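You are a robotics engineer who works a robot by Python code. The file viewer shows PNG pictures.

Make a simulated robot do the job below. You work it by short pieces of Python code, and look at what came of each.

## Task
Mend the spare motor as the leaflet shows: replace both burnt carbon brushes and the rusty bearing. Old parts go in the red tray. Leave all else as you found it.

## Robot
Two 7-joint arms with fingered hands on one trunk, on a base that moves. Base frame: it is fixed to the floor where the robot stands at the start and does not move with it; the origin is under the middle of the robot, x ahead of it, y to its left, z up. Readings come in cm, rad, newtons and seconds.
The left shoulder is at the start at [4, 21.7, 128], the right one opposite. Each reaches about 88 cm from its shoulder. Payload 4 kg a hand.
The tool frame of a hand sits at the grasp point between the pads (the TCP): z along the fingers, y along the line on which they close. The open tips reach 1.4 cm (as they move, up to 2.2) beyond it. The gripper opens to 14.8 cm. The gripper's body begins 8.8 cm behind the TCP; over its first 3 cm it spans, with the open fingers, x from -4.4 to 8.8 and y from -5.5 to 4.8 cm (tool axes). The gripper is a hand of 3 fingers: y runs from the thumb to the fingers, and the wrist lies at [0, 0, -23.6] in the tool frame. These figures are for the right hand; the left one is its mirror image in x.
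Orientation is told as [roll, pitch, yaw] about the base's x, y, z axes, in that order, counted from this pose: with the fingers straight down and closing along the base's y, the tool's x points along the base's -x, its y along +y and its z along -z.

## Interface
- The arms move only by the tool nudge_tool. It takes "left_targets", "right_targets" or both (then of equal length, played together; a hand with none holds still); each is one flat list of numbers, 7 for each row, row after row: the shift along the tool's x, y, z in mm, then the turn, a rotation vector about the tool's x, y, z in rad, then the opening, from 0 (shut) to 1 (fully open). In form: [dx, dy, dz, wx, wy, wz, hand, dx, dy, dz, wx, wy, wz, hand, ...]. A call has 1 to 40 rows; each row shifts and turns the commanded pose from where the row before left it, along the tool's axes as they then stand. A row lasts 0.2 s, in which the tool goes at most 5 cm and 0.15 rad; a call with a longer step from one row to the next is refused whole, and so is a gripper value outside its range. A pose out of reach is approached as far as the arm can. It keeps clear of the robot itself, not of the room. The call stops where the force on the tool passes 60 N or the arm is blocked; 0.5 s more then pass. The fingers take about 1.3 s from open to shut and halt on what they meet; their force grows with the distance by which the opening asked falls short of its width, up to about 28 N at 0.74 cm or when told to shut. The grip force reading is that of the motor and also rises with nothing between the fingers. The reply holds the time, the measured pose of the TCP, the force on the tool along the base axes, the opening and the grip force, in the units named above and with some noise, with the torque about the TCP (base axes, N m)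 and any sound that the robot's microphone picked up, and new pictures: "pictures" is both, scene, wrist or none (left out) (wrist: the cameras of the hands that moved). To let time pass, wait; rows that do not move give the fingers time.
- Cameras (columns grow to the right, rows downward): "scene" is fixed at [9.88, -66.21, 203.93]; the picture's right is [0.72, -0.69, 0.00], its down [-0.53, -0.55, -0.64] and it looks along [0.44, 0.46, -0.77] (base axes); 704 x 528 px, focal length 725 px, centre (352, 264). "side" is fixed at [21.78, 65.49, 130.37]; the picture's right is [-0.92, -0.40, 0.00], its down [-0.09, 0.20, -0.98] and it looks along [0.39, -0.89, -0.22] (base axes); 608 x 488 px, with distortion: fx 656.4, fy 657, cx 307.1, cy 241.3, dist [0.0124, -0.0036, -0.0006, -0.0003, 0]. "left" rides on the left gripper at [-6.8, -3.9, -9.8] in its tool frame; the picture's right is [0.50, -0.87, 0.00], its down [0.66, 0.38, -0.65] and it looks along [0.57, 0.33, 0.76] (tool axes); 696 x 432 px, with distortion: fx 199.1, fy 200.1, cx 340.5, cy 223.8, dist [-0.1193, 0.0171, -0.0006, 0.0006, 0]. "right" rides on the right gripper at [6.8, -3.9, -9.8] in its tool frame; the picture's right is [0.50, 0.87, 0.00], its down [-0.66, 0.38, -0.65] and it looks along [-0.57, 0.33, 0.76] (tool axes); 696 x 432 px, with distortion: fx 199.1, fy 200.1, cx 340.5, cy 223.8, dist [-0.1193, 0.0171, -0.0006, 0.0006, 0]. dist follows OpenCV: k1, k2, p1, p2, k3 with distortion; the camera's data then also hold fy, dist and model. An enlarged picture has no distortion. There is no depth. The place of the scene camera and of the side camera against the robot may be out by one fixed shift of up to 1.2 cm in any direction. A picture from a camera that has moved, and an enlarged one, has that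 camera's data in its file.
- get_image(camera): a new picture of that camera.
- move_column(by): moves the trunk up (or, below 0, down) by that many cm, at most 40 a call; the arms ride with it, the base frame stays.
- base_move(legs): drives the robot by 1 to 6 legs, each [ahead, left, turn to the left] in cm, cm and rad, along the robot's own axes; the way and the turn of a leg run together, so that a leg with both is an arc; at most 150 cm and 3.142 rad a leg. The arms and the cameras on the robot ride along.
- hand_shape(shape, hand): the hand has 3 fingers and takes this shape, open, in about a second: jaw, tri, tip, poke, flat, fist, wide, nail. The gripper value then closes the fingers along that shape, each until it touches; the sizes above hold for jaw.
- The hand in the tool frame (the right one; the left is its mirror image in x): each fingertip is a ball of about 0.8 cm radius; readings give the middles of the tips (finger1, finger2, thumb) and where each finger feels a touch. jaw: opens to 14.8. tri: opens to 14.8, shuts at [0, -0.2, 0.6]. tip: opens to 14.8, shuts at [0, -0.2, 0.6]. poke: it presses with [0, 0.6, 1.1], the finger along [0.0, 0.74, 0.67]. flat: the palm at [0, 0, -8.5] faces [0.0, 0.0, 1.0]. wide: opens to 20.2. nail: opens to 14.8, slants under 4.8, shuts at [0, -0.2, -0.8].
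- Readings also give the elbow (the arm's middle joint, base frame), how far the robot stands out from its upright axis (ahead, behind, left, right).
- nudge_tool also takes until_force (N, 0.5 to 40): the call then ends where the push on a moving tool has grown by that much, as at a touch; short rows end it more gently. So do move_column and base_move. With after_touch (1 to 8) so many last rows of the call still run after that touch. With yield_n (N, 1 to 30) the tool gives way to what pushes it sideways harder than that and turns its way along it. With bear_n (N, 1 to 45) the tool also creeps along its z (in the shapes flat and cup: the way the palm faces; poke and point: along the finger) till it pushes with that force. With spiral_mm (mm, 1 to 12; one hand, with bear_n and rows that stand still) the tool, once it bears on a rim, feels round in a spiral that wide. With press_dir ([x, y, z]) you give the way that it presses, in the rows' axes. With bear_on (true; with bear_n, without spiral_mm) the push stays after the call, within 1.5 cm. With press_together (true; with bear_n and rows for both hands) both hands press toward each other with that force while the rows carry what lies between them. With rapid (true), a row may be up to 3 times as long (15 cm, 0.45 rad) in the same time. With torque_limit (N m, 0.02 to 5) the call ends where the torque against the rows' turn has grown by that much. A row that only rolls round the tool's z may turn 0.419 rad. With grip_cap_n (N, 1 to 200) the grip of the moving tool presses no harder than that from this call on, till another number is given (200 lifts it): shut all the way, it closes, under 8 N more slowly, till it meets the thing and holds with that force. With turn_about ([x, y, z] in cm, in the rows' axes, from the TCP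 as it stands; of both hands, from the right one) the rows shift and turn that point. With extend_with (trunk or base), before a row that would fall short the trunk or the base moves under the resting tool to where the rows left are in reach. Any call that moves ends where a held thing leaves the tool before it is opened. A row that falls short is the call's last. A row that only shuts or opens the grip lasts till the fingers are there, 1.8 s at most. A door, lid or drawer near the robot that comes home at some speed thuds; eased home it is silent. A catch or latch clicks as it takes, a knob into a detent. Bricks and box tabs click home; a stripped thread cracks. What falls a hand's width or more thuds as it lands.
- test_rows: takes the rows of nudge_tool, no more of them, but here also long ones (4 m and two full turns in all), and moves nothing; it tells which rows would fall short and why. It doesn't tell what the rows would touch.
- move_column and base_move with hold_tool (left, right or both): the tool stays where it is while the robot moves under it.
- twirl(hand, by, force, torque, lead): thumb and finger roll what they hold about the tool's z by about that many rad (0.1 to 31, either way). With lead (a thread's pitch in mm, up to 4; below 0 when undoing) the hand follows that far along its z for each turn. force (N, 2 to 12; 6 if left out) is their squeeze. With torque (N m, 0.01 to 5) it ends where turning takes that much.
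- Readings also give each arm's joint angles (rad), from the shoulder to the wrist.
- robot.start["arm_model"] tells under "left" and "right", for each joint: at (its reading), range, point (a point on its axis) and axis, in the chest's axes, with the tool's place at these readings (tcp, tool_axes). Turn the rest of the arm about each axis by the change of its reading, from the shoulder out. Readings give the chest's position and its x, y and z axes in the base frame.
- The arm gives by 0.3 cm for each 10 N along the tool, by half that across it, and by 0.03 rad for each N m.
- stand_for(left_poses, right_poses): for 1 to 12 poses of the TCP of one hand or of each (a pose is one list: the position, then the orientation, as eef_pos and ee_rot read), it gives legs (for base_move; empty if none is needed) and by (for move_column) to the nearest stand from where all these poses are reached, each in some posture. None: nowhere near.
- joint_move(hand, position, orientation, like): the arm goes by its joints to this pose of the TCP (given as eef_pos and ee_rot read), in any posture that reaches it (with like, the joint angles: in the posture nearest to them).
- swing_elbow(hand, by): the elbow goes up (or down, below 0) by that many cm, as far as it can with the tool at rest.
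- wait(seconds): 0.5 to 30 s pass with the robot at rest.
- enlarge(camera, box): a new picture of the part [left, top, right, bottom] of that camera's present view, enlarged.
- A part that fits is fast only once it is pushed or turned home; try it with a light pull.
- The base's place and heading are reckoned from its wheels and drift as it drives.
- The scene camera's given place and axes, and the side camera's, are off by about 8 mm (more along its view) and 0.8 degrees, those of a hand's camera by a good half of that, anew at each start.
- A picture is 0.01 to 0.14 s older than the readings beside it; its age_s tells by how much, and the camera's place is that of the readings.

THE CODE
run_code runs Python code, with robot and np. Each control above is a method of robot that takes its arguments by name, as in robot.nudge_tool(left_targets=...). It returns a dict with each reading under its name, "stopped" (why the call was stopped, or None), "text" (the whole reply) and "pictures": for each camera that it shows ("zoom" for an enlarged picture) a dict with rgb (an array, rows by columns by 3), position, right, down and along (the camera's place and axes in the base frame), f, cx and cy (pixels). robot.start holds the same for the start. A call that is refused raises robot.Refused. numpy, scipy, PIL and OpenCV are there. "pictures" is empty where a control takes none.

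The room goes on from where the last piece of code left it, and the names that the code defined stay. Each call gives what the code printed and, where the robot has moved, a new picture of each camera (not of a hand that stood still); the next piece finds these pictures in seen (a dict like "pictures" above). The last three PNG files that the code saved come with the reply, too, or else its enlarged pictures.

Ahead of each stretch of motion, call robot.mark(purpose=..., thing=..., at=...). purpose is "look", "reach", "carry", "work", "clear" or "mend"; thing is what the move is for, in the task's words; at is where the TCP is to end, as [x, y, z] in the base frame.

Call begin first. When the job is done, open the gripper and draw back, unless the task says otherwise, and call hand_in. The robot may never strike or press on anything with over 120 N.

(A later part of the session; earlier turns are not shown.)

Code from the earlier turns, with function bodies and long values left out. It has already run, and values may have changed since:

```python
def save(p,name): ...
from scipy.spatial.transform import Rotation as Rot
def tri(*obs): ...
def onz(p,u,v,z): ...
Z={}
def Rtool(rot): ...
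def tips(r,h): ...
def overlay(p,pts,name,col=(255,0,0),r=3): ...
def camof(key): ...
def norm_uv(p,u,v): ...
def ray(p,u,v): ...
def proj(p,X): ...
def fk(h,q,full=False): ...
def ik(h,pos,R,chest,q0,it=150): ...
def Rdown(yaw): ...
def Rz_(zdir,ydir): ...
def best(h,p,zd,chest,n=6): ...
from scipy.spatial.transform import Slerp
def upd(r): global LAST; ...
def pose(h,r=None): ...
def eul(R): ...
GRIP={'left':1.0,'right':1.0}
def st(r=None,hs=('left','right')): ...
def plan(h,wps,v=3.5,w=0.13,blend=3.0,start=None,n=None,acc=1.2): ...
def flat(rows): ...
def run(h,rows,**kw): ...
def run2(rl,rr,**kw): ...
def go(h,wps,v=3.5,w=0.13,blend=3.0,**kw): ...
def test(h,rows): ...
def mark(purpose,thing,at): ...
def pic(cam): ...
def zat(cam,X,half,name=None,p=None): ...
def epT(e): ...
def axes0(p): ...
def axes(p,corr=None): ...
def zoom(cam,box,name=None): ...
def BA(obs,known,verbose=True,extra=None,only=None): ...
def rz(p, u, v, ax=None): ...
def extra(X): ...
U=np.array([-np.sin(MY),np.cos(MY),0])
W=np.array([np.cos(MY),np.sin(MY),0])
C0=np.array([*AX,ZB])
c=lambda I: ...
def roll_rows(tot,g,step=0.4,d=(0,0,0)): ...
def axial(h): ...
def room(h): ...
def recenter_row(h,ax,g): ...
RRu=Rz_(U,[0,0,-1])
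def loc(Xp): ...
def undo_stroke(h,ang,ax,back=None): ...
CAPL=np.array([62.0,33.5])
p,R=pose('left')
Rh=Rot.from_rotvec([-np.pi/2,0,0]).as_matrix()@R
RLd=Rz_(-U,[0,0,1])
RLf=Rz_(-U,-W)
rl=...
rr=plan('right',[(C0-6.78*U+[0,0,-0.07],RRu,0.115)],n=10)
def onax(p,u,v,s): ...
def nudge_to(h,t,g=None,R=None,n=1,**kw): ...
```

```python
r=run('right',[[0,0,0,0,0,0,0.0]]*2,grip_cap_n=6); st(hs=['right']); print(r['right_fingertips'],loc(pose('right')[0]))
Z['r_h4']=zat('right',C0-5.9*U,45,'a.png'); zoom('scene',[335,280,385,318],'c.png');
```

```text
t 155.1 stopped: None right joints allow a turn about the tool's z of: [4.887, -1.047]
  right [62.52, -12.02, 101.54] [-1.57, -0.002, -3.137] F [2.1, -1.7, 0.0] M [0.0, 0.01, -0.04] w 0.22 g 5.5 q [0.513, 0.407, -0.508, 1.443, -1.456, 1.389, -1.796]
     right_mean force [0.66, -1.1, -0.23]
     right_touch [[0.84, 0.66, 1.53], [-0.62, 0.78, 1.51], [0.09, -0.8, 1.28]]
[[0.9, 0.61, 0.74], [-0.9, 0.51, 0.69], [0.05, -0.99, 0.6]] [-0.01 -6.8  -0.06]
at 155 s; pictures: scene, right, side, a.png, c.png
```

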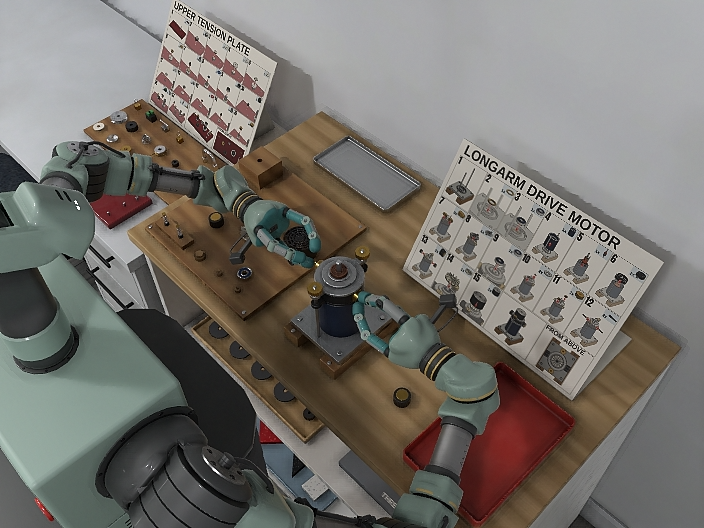

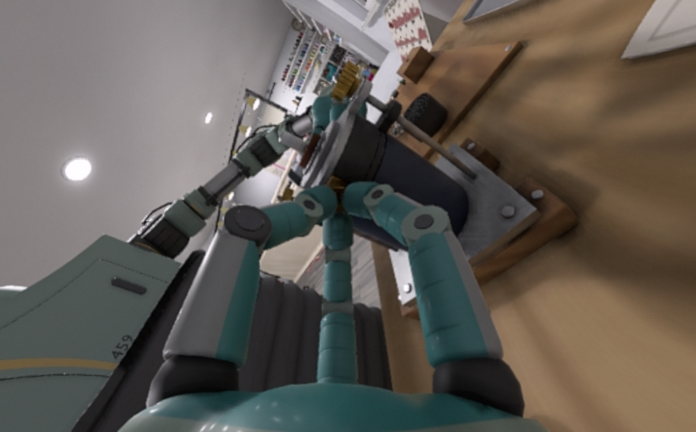

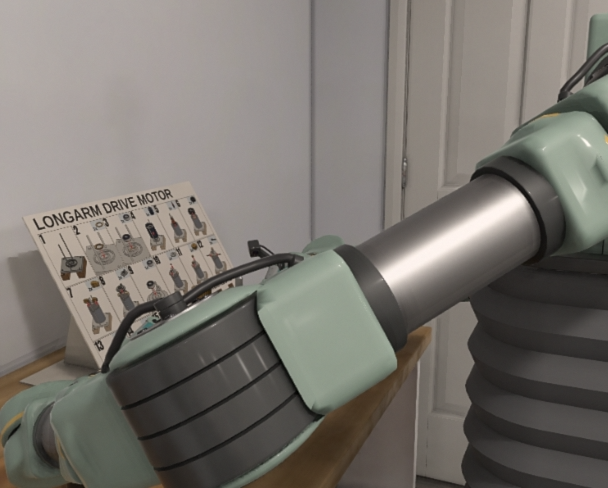

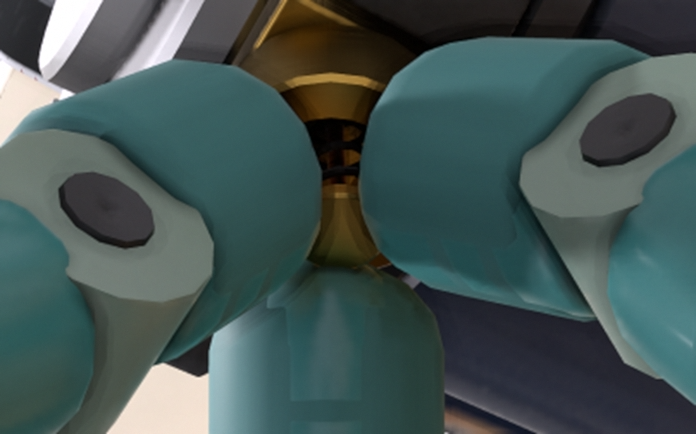

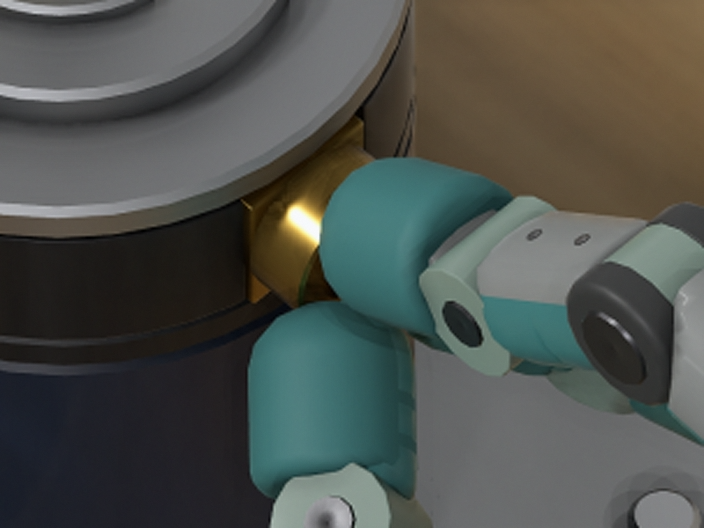

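```python
mark('work','burnt right brush: pull out',C0-11.5*U)
r=run('right',[[0,0,-2,0,0,0,0]]*3+[[0,0,-4,0,0,0,0]]*3,until_force=6); st(hs=['right']); print(r['right_fingertips'],loc(pose('right')[0]))
Z['r_h5']=zat('right',C0-7*U,45,'a.png'); zoom('scene',[335,280,395,325],'c.png');
```

```text
t 156.6 stopped: stopped in row 6 (right hand): the held thing left the tool; the commanded pose is now the measured one right joints allow a turn about the tool's z of: [6.109, -1.047] stopped in row 6 (right hand): the held thing left the tool; the commanded pose is now the measured one
  right [62.4, -12.55, 101.56] [-1.572, -0.002, -3.133] F [0.5, 0.5, 1.2] M [0.02, 0.04, 0.0] w 0.03 g 5.0 q [0.511, 0.417, -0.506, 1.442, -1.445, 1.4, -1.806]
[[0.72, 0.5, 0.71], [-0.62, 0.36, 0.53], [-0.01, -0.67, 0.68]] [-0.14 -7.33 -0.04]
at 157 s; pictures: scene, right, side, a.png, c.png
```

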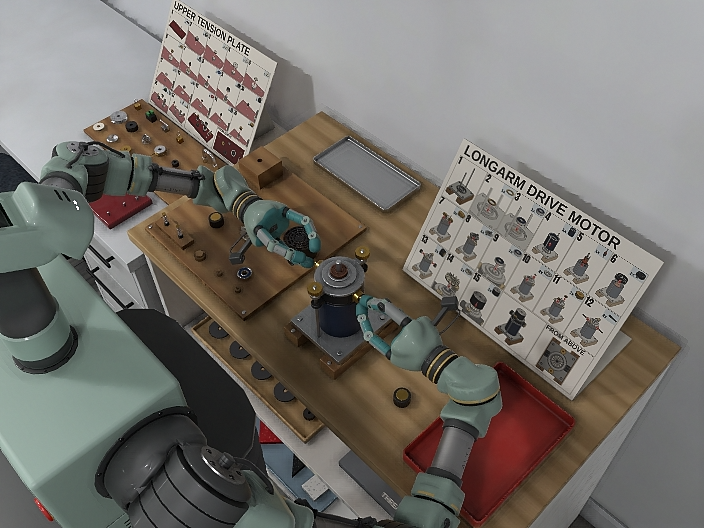

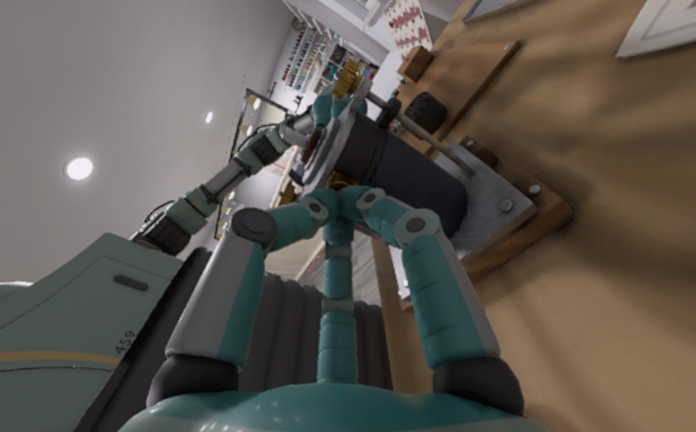

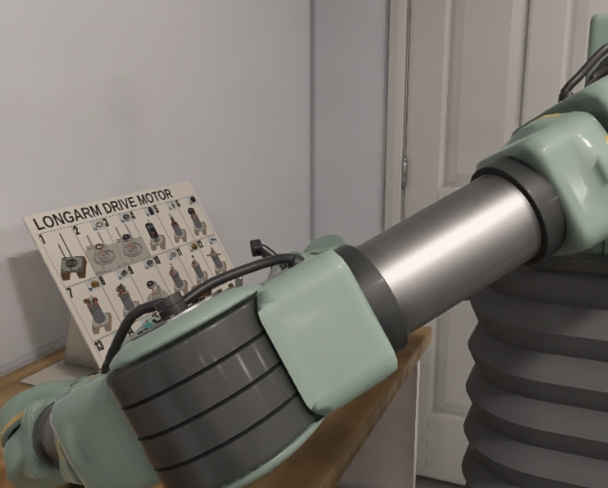

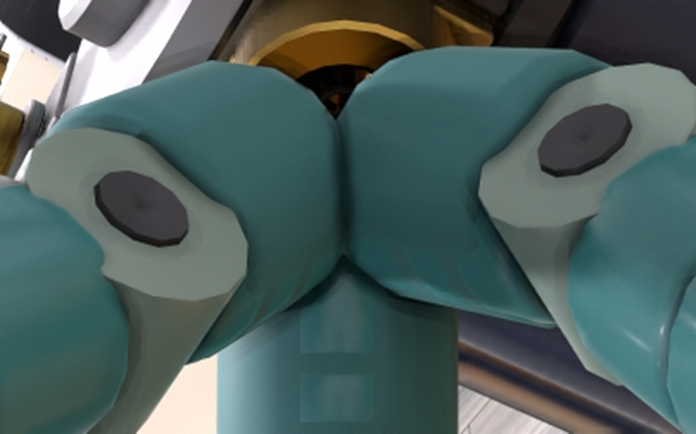

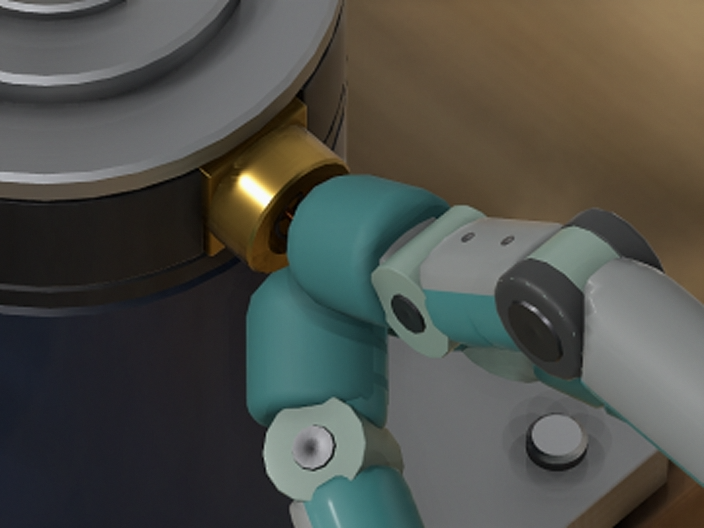

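```python
mark('mend','burnt right brush: new grip with the nails',C0-8.5*U)
r=run('right',[[0,0,-6,0,0,0,0.1]]*2)
r=upd(robot.hand_shape(shape='nail',hand='right')); GRIP['right']=1.0
r=run('right',[[0,0,0,0,0,0,0.12]]); st(hs=['right']); print(r['right_fingertips'],loc(pose('right')[0]))
Z['r_h6']=zat('right',C0-7*U,60,'a.png'); zoom('scene',[335,275,405,328],'c.png');
```

```text
t 161.8 stopped: None right joints allow a turn about the tool's z of: [6.109, -1.047]
  right [62.4, -13.78, 101.6] [-1.572, -0.002, -3.133] F [0.6, -0.5, -0.6] M [0.01, 0.03, -0.01] w 1.73 g 0.1 q [0.511, 0.44, -0.499, 1.435, -1.431, 1.421, -1.826]
     right_mean force [0.0, -0.04, -0.11]
[[1.38, 0.87, -0.8], [-1.37, 0.81, -0.82], [0.05, -1.7, -0.81]] [-0.15 -8.56  0.  ]
at 162 s; pictures: scene, right, side, a.png, c.png
```

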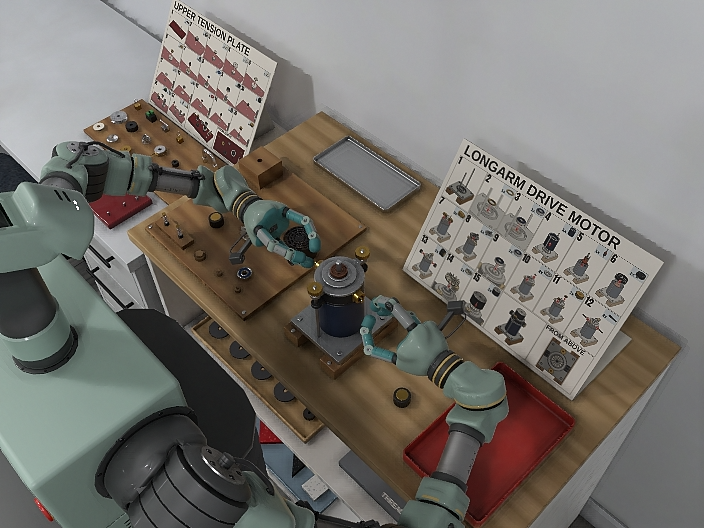

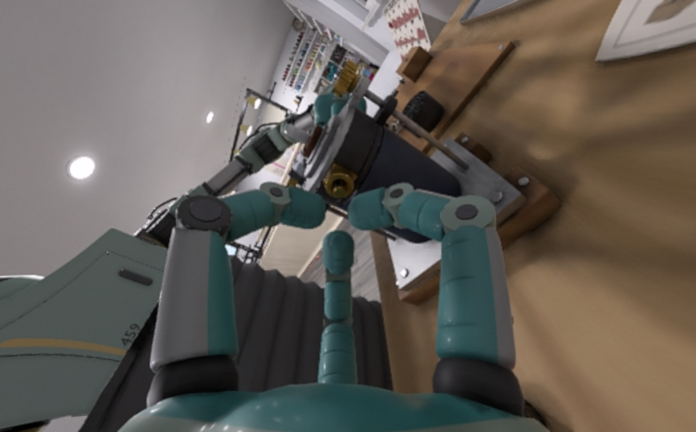

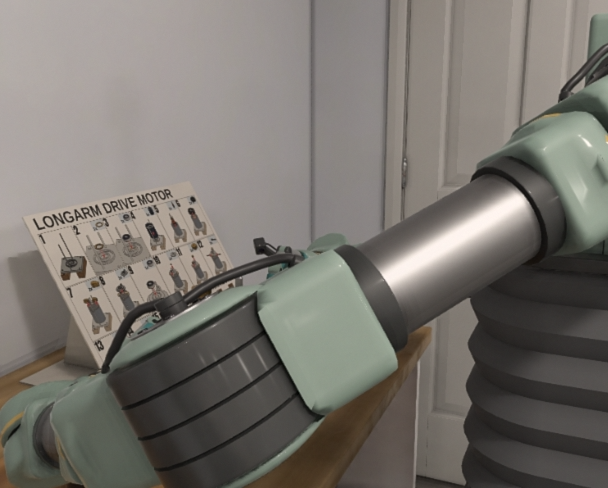

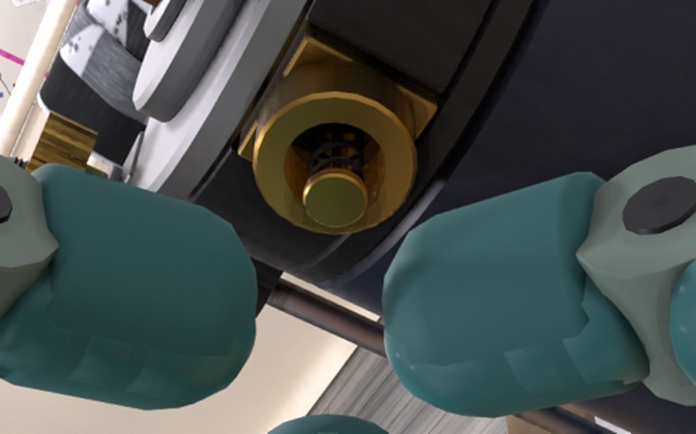

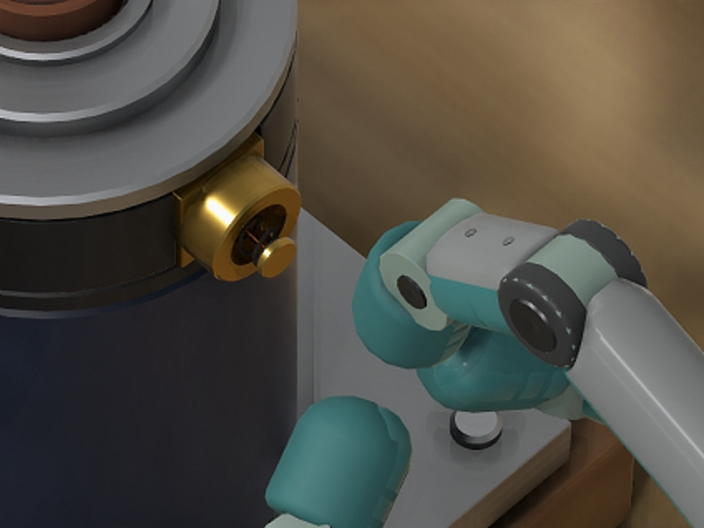

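```python
sc=zoom('scene',[335,275,405,328])
D=tri((sc,276,258),(Z['r_h6'],335,199)); H=tri((sc,258,229),(Z['r_h6'],336,161)); print(loc(D[0]),D[1],loc(H[0]),H[1])
r=nudge_to('right',C0-6.2*U+[0,0,-0.05],g=0.095,n=4); st(hs=['right']); print(loc(pose('right')[0]))
p,R=pose('right'); e=R.T@(C0-6.2*U+[0,0,-0.05]-p)*10; e[2]=0
r=run('right',[[e[0]/2,e[1]/2,1.5,0,0,0,0.095]]*2+[[0,0,1.5,0,0,0,0.095]]*9,until_force=2); st(hs=['right']); print(r['right_fingertips'],loc(pose('right')[0]))
Z['r_h7']=zat('right',C0-5.8*U,45,'a.png'); zoom('scene',[335,275,405,328],'c.png');
```

```text
[-0.31 -5.99  0.04] [0.07, 0.07] [-0.14 -5.37  0.12] [0.08, 0.08]
t 163.1 stopped: None right joints allow a turn about the tool's z of: [4.887, -1.047]
  right [62.48, -11.28, 101.55] [-1.572, -0.002, -3.133] F [0.8, 0.3, 0.3] M [-0.01, 0.01, -0.01] w 1.36 g 0.0 q [0.52, 0.398, -0.52, 1.438, -1.452, 1.379, -1.792]
[-0.04 -6.06 -0.05]
t 165.6 stopped: stopped in row 10 (right hand): the force on the tool changed by as much as was asked; the commanded pose now lies on the row's line, as far along as the tool got right joints allow a turn about the tool's z of: [4.887, -1.222] stopped in row 10 (right hand): the force on the tool changed by as much as was asked; the commanded pose now lies on the row's line, as far along as the tool got
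  right [62.67, -10.26, 101.49] [-1.572, -0.002, -3.133] F [0.6, -1.4, 0.1] M [-0.02, -0.01, -0.05] w 1.42 g 0.1 q [0.524, 0.382, -0.529, 1.436, -1.459, 1.361, -1.784]
     right_touch [[0.84, 0.5, -0.1], [-0.7, 0.64, -0.14], None]
[[1.38, 0.69, -0.77], [-1.25, 0.71, -0.79], [0.0, -1.6, -0.78]] [ 0.15 -5.04 -0.11]
at 166 s; pictures: scene, right, side, a.png, c.png
```

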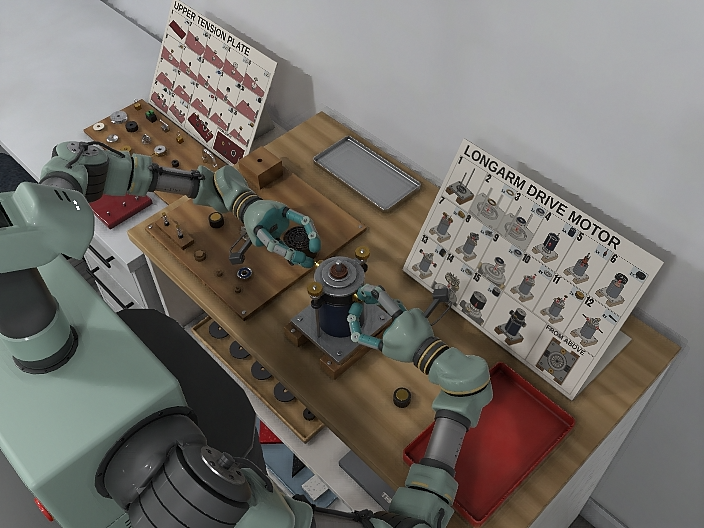

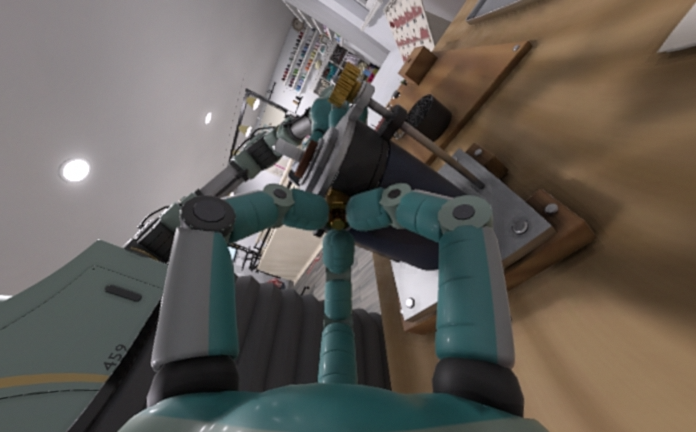

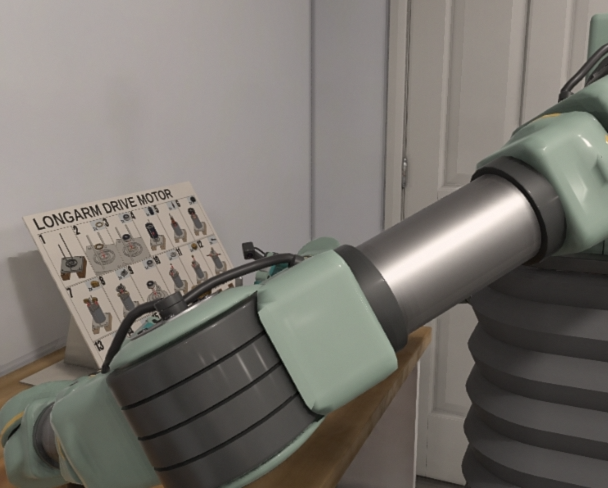

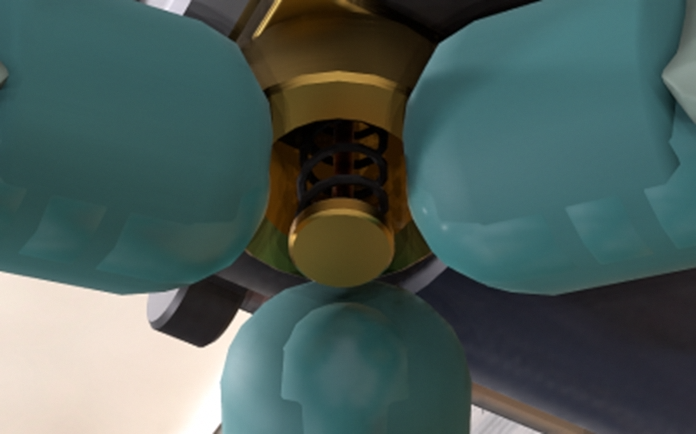

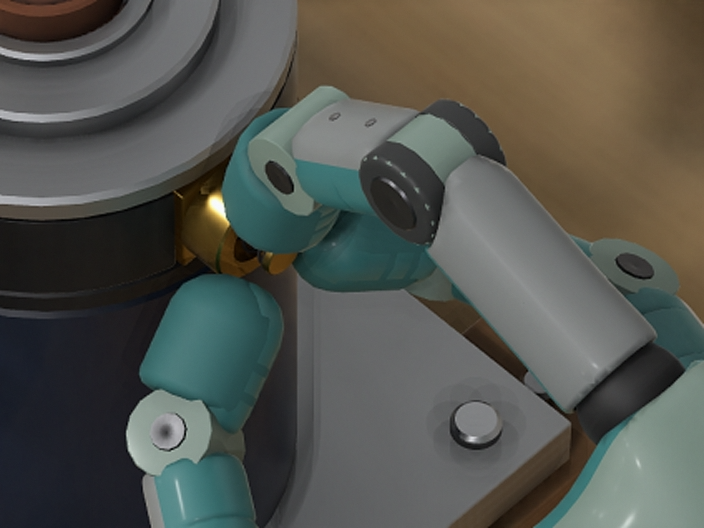

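```python
r=run('right',[[0,0,0,0,0,0,0.0]]*2,grip_cap_n=5,bear_n=3); st(hs=['right']); print(r['right_fingertips'],loc(pose('right')[0]))
Z['r_h8']=zat('right',C0-5.8*U,45,'a.png'); zoom('scene',[335,275,405,328],'c.png');
```

```text
t 166.8 stopped: None right joints allow a turn about the tool's z of: [4.887, -1.222]
  right [62.54, -10.3, 101.38] [-1.572, -0.004, -3.133] F [-0.5, -2.9, 0.7] M [0.01, 0.05, 0.04] w 0.74 g 5.6 q [0.524, 0.38, -0.531, 1.438, -1.461, 1.361, -1.78]
     right_mean force [-0.72, -1.95, 0.08]
     right_touch [[0.39, 0.25, -0.78], [-0.62, 0.65, 0.0], [0.16, -0.42, -0.71]]
[[0.93, 0.51, -0.94], [-1.09, 0.7, -0.79], [0.03, -1.11, -0.91]] [ 0.02 -5.08 -0.22]
at 167 s; pictures: scene, right, side, a.png, c.png
```

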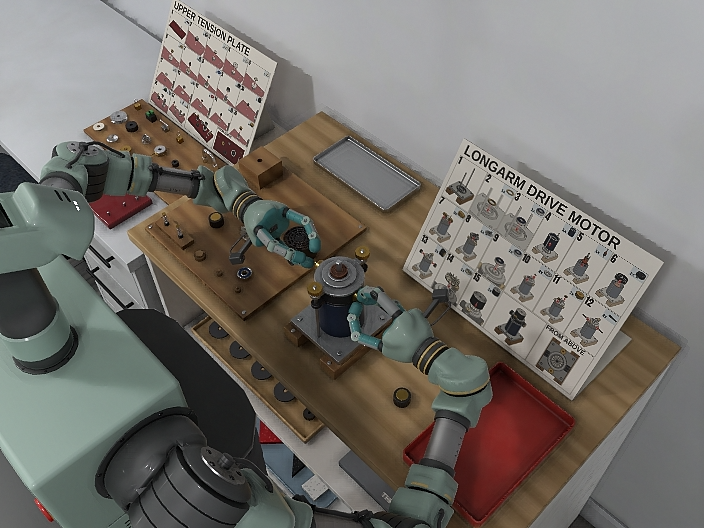

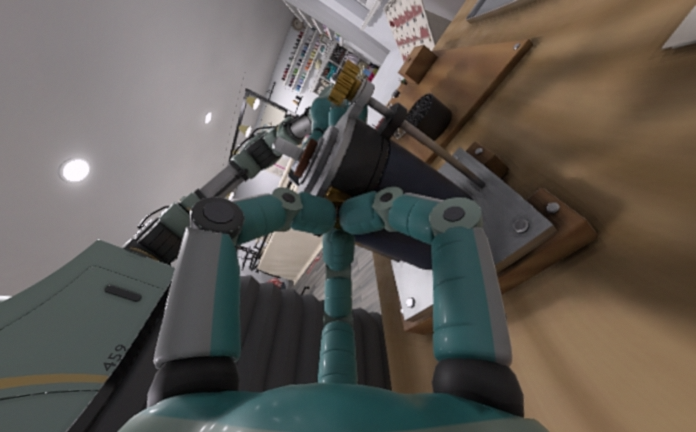

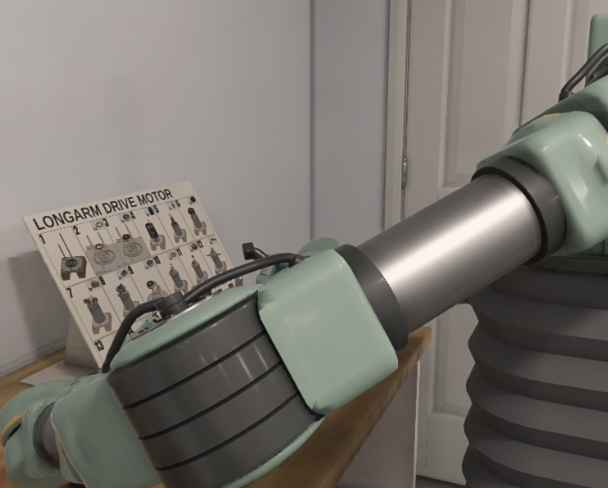

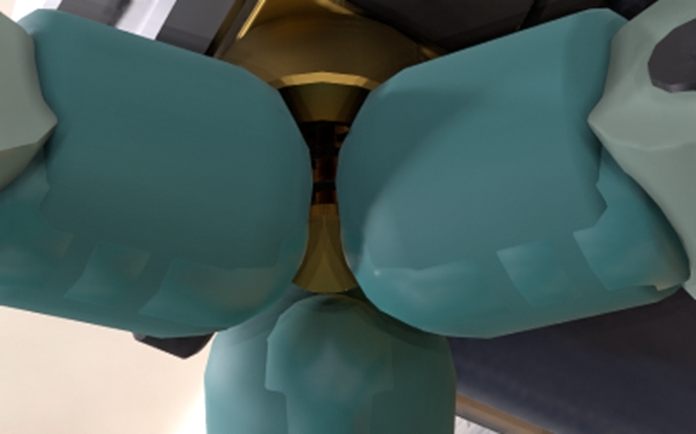

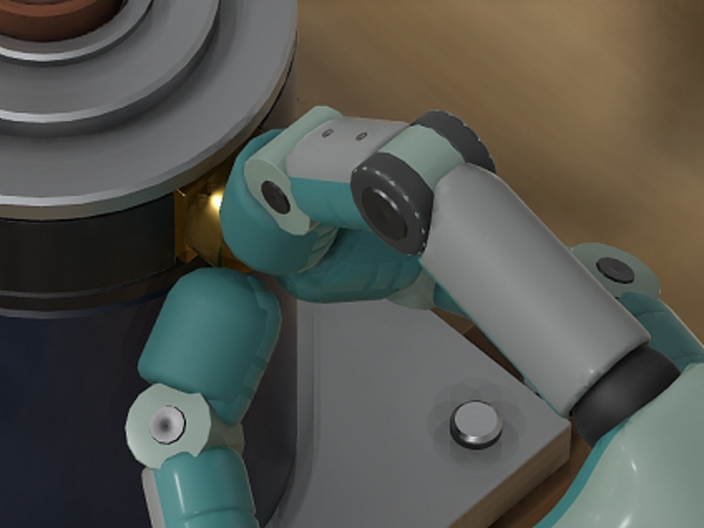

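```python
mark('work','burnt right brush: pull out',C0-10.5*U)
r=run('right',[[0,0,-3,0,0,0,0]]*2+[[0,0,-4,0,0,0,0]]*2,grip_cap_n=4); st(hs=['right']); print(r['right_fingertips'],loc(pose('right')[0]))
Z['r_h9']=zat('right',C0-6.8*U,45,'a.png'); zoom('scene',[335,275,405,328],'c.png');
```

```text
t 168.2 stopped: None right joints allow a turn about the tool's z of: [6.109, -1.047]
  right [62.72, -11.76, 101.61] [-1.572, -0.002, -3.135] F [-0.4, -0.1, -0.5] M [-0.01, 0.04, -0.02] w 0.49 g 3.6 q [0.522, 0.405, -0.522, 1.431, -1.443, 1.382, -1.801]
     right_touch [[0.16, 0.23, -0.22], [-0.3, 0.24, -0.25], [0.0, -0.5, -0.29]]
[[0.74, 0.37, -0.89], [-0.77, 0.51, -0.88], [0.07, -0.92, -0.94]] [ 0.19 -6.54  0.01]
at 168 s; pictures: scene, right, side, a.png, c.png
```

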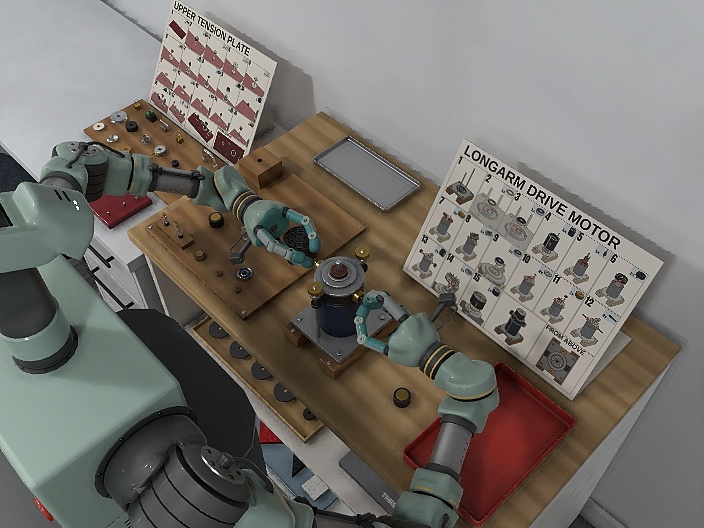

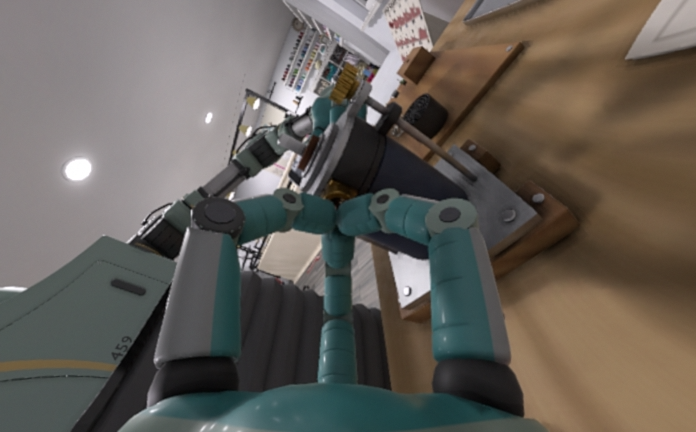

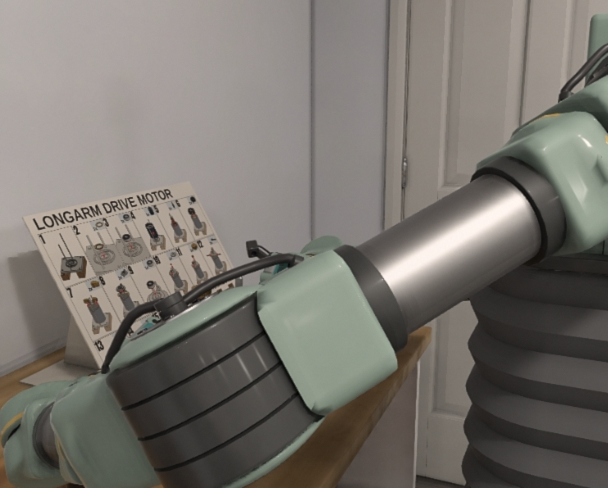

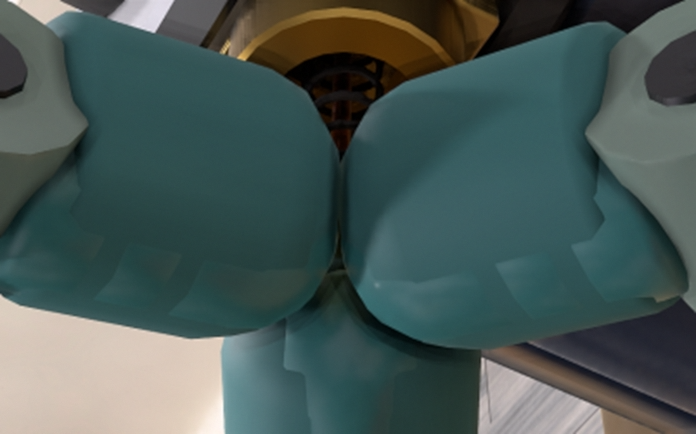

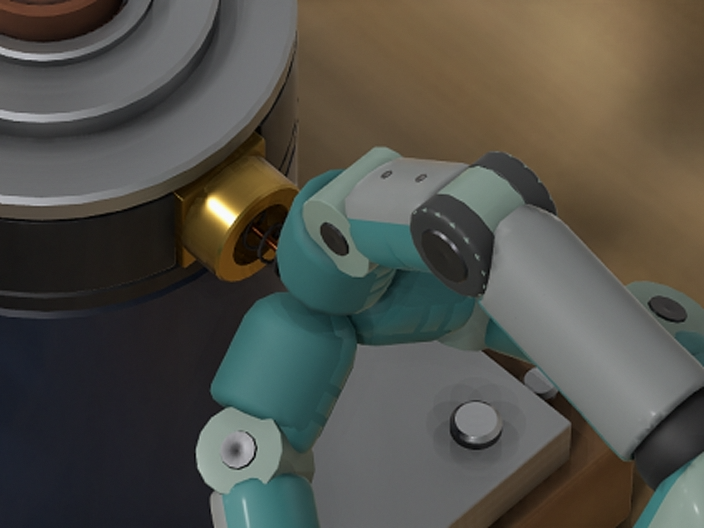

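```python
r=run('right',[[0,0,-3,0,0,0,0]]*2); st(hs=['right']); print(r['right_fingertips'],loc(pose('right')[0]))
r=run('right',[[0,0,0,0,0,0,0.11]]); 
Z['r_h10']=zat('right',C0-6.8*U,45,'a.png'); sc=zoom('scene',[335,275,405,328],'c.png'); print(loc(pose('right')[0]))
```

```text
t 169.1 stopped: None right joints allow a turn about the tool's z of: [6.109, -1.047]
  right [62.57, -12.23, 101.5] [-1.572, -0.004, -3.133] F [-0.1, 0.8, 0.4] M [0.03, -0.01, 0.01] w 0.43 g 3.3 q [0.522, 0.415, -0.518, 1.429, -1.436, 1.393, -1.81]
     right_touch [[0.23, 0.2, -0.28], [-0.29, 0.14, -0.27], [-0.02, -0.41, -0.18]]
[[0.74, 0.37, -0.89], [-0.77, 0.51, -0.88], [0.07, -0.92, -0.94]] [ 0.04 -7.01 -0.1 ]
[ 0.05 -7.02 -0.12]
at 170 s; pictures: scene, right, side, a.png, c.png
```

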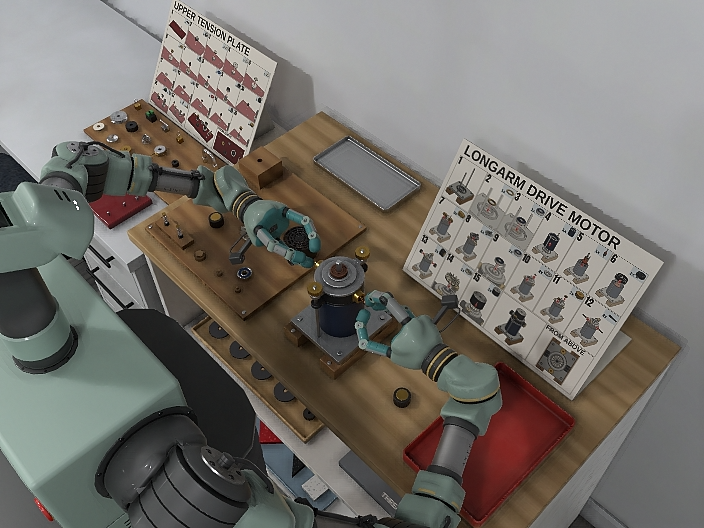

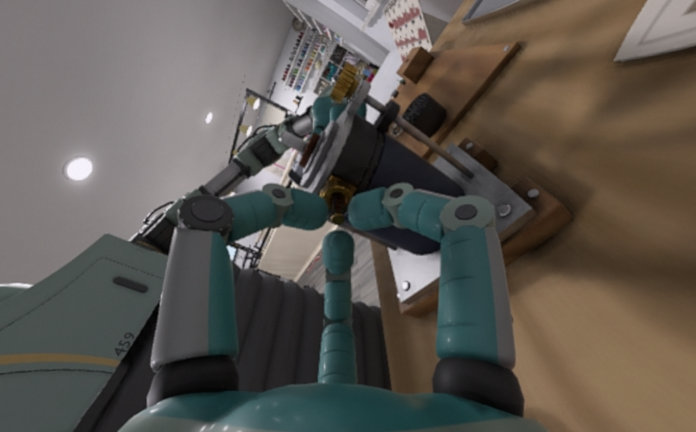

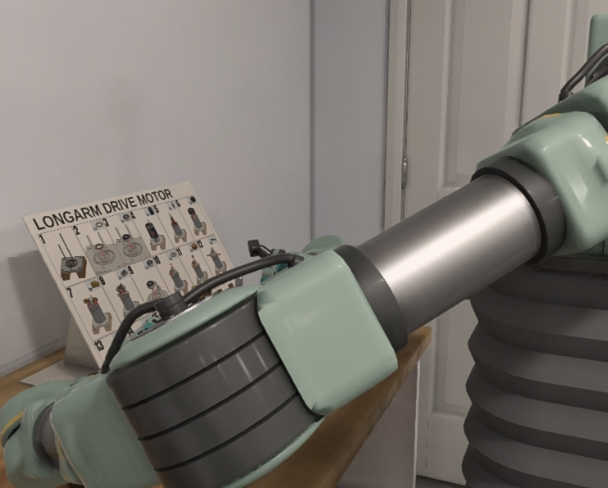

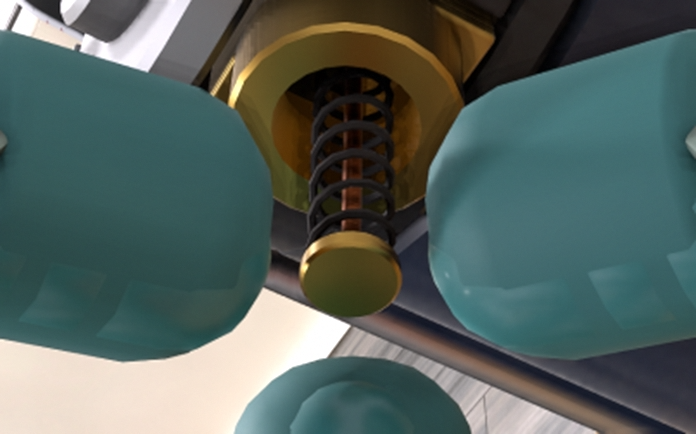

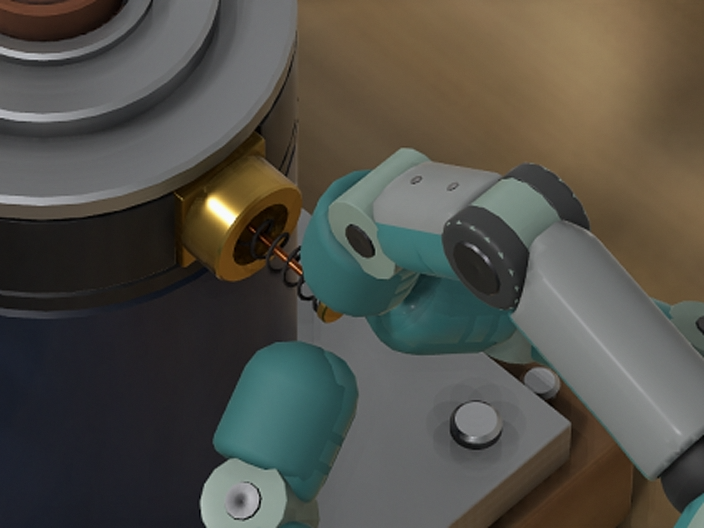

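```python
D=tri((sc,334,306),(Z['r_h10'],350,283)); print(loc(D[0]),D[1])
r=nudge_to('right',C0-6.0*U+[0,0,-0.1],g=0.11,n=2); print(loc(pose('right')[0]))
r=run('right',[[0,0,0,0,0,0,0.0]],grip_cap_n=5); st(hs=['right']); print(r['right_fingertips'],loc(pose('right')[0]))
Z['r_h11']=zat('right',C0-6.8*U,45,'a.png')
```

```text
[-0.2  -7.29 -0.13] [0.02, 0.02]
[-0.02 -6.01 -0.08]
t 172.5 stopped: None right joints allow a turn about the tool's z of: [6.109, -1.047]
  right [62.48, -11.19, 101.56] [-1.572, -0.002, -3.133] F [-1.4, 0.0, 0.1] M [0.01, -0.03, 0.0] w 0.45 g 5.1 q [0.522, 0.4, -0.525, 1.438, -1.447, 1.372, -1.792]
     right_mean force [0.1, 0.1, -0.12]
     right_touch [[0.26, 0.34, -0.83], [-0.32, 0.24, -0.88], [0.14, -0.29, -0.91]]
[[0.82, 0.43, -0.86], [-0.8, 0.56, -0.72], [0.06, -0.87, -0.87]] [-0.04 -5.97 -0.04]
at 173 s; pictures: scene, right, side, a.png
```

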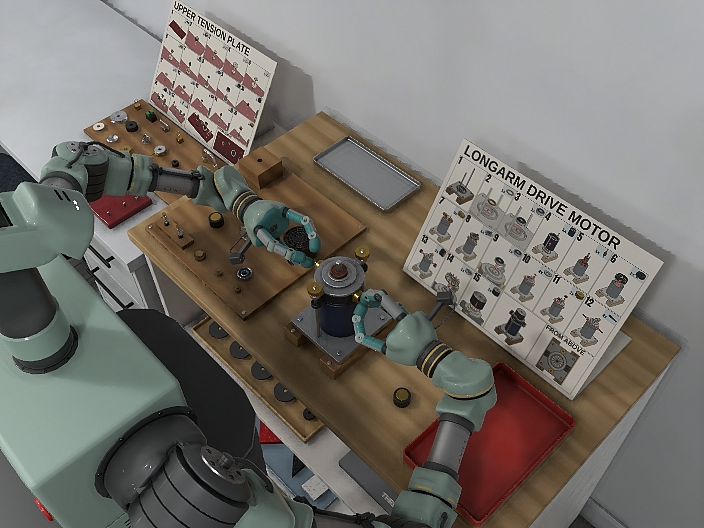

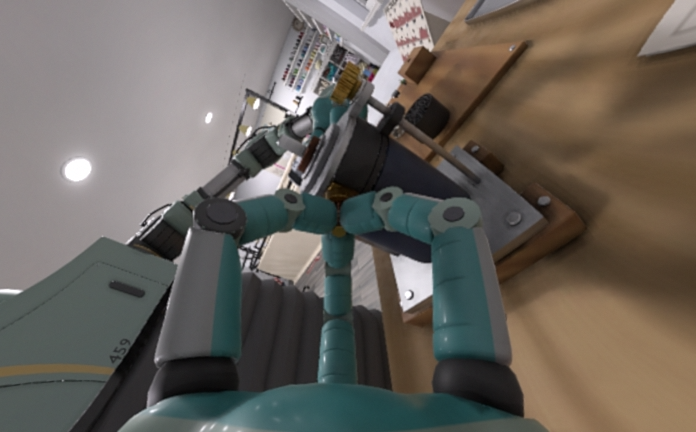

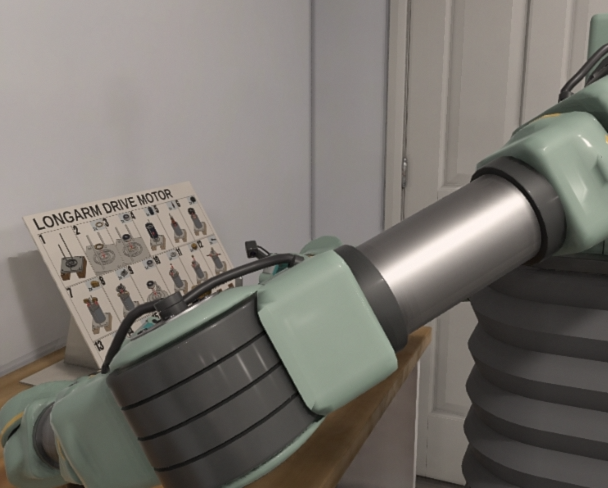

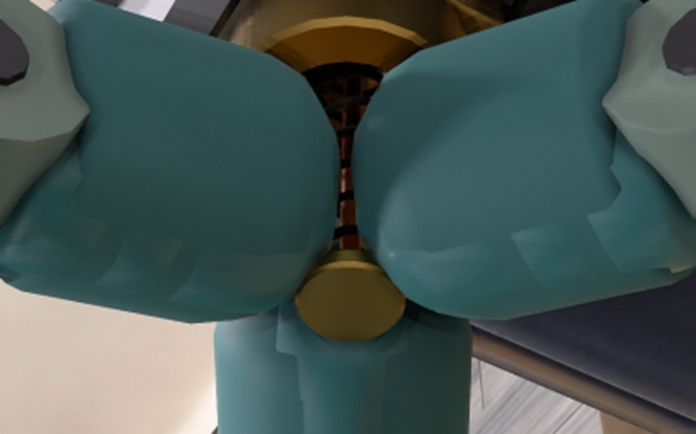

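```python
mark('work','burnt right brush: pull out',C0-11*U)
r=run('right',[[0,0,-4,0,0,0,0]]*2+[[0,0,-7,0,0,0,0]]*6,until_force=5); st(hs=['right']); print(r['right_fingertips'],loc(pose('right')[0]))
Z['r_h12']=zat('right',C0-7.0*U,45,'a.png'); Z['sc_h12']=zoom('scene',[340,282,400,327],'c.png')
```

```text
t 175.2 stopped: None right joints allow a turn about the tool's z of: [6.109, -1.047]
  right [62.5, -16.14, 101.53] [-1.572, -0.004, -3.133] F [0.6, -0.9, 0.7] M [0.0, 0.0, 0.0] w 0.41 g 5.0 q [0.518, 0.485, -0.499, 1.408, -1.391, 1.461, -1.873]
     right_touch [[0.28, 0.3, -0.86], [-0.21, 0.32, -0.81], [-0.07, -0.3, -0.79]]
[[0.82, 0.43, -0.86], [-0.8, 0.56, -0.72], [0.0, -0.96, -0.8]] [ -0.07 -10.92  -0.07]
at 175 s; pictures: scene, right, side, a.png, c.png
```

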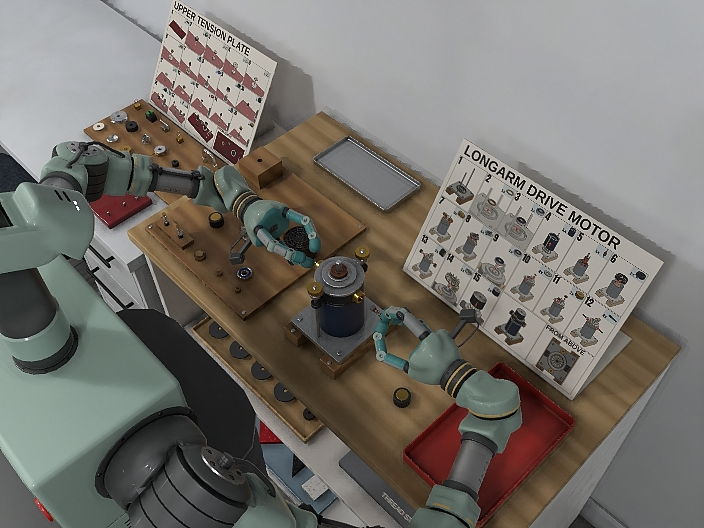

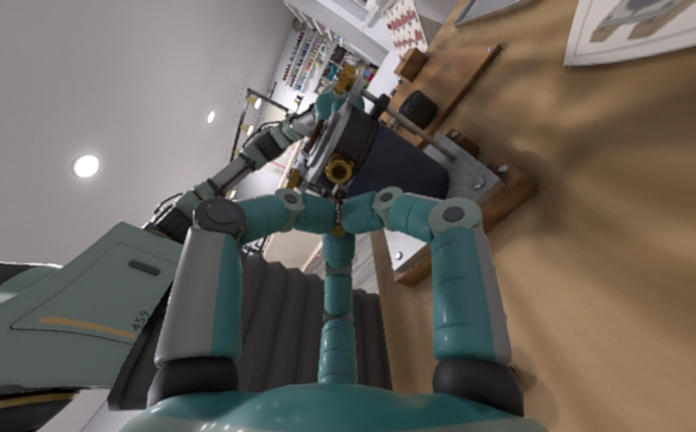

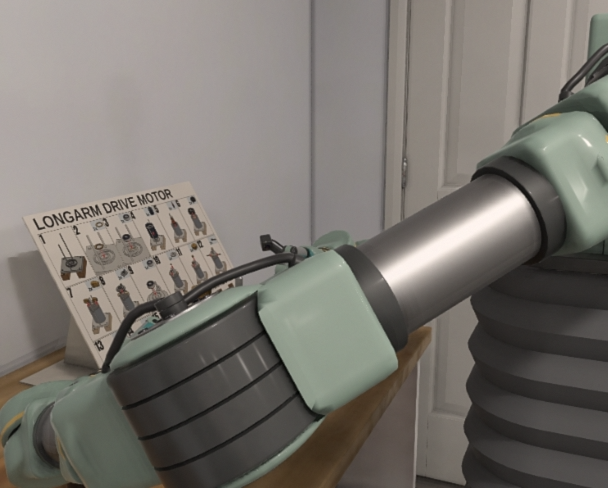

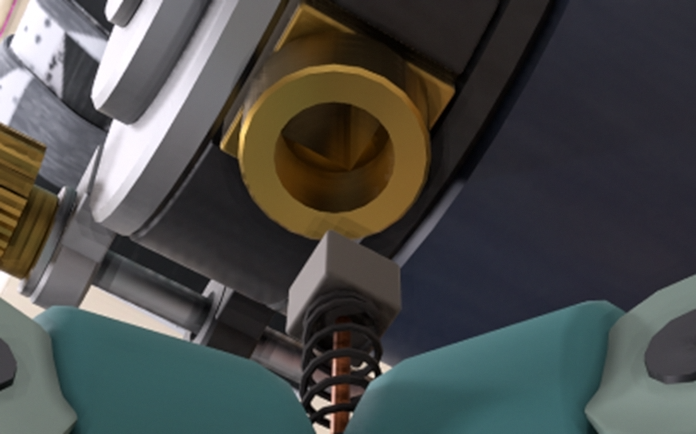

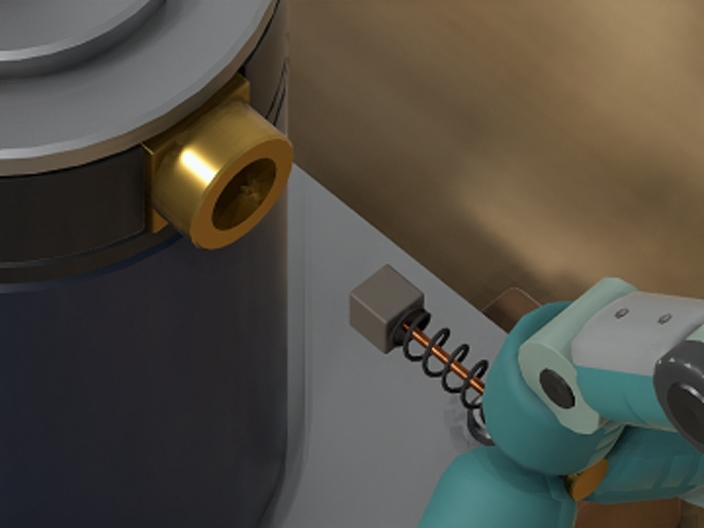

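```python
p,R=pose('right')
Rv=Rz_([0,-0.0,-1],[0,-1,0]); print(eul(Rv))
TR1=np.array([68.5,-40.0])
rr=plan('right',[([64.5,-27,100.5],Slerp([0,1],Rot.from_matrix(np.array([R,Rv])))([0.55])[0].as_matrix(),None),([*TR1,96],Rv,None),([*TR1,90.3],Rv,None)],blend=4)
t=robot.test_rows(right_targets=flat(rr)); print(t['text'],len(rr))
if 'every row' in t['text']:
    mark('carry','burnt right brush to the red tray',[*TR1,90])
    r=run('right',rr); st(hs=['right']); print(r['right_elbow'])
    zoom('right',[260,130,420,260],'a.png'); zoom('side',[280,280,420,380],'b.png')
```

```text
[0.   0.   3.14]
every row is in reach
right fingertips at the last pose, as now bent (base frame): [[69.5, -40.6, 91.3], [67.8, -40.6, 91.1], [68.6, -39.1, 91.2]] 15
t 178.8 stopped: None right joints allow a turn about the tool's z of: [4.712, -1.571]
  right [68.45, -40.3, 90.24] [0.001, 0.001, 3.141] F [-0.7, 0.5, 0.0] M [-0.01, 0.03, -0.01] w 0.41 g 4.9 q [1.166, 0.73, -1.332, 1.384, -2.414, 1.778, -1.491]
     right_touch [[0.3, 0.33, -0.88], [-0.26, 0.32, -0.79], [0.02, -0.33, -0.8]]
[44.05, -54.11, 117.78]
at 179 s; pictures: scene, right, side, a.png, b.png
```

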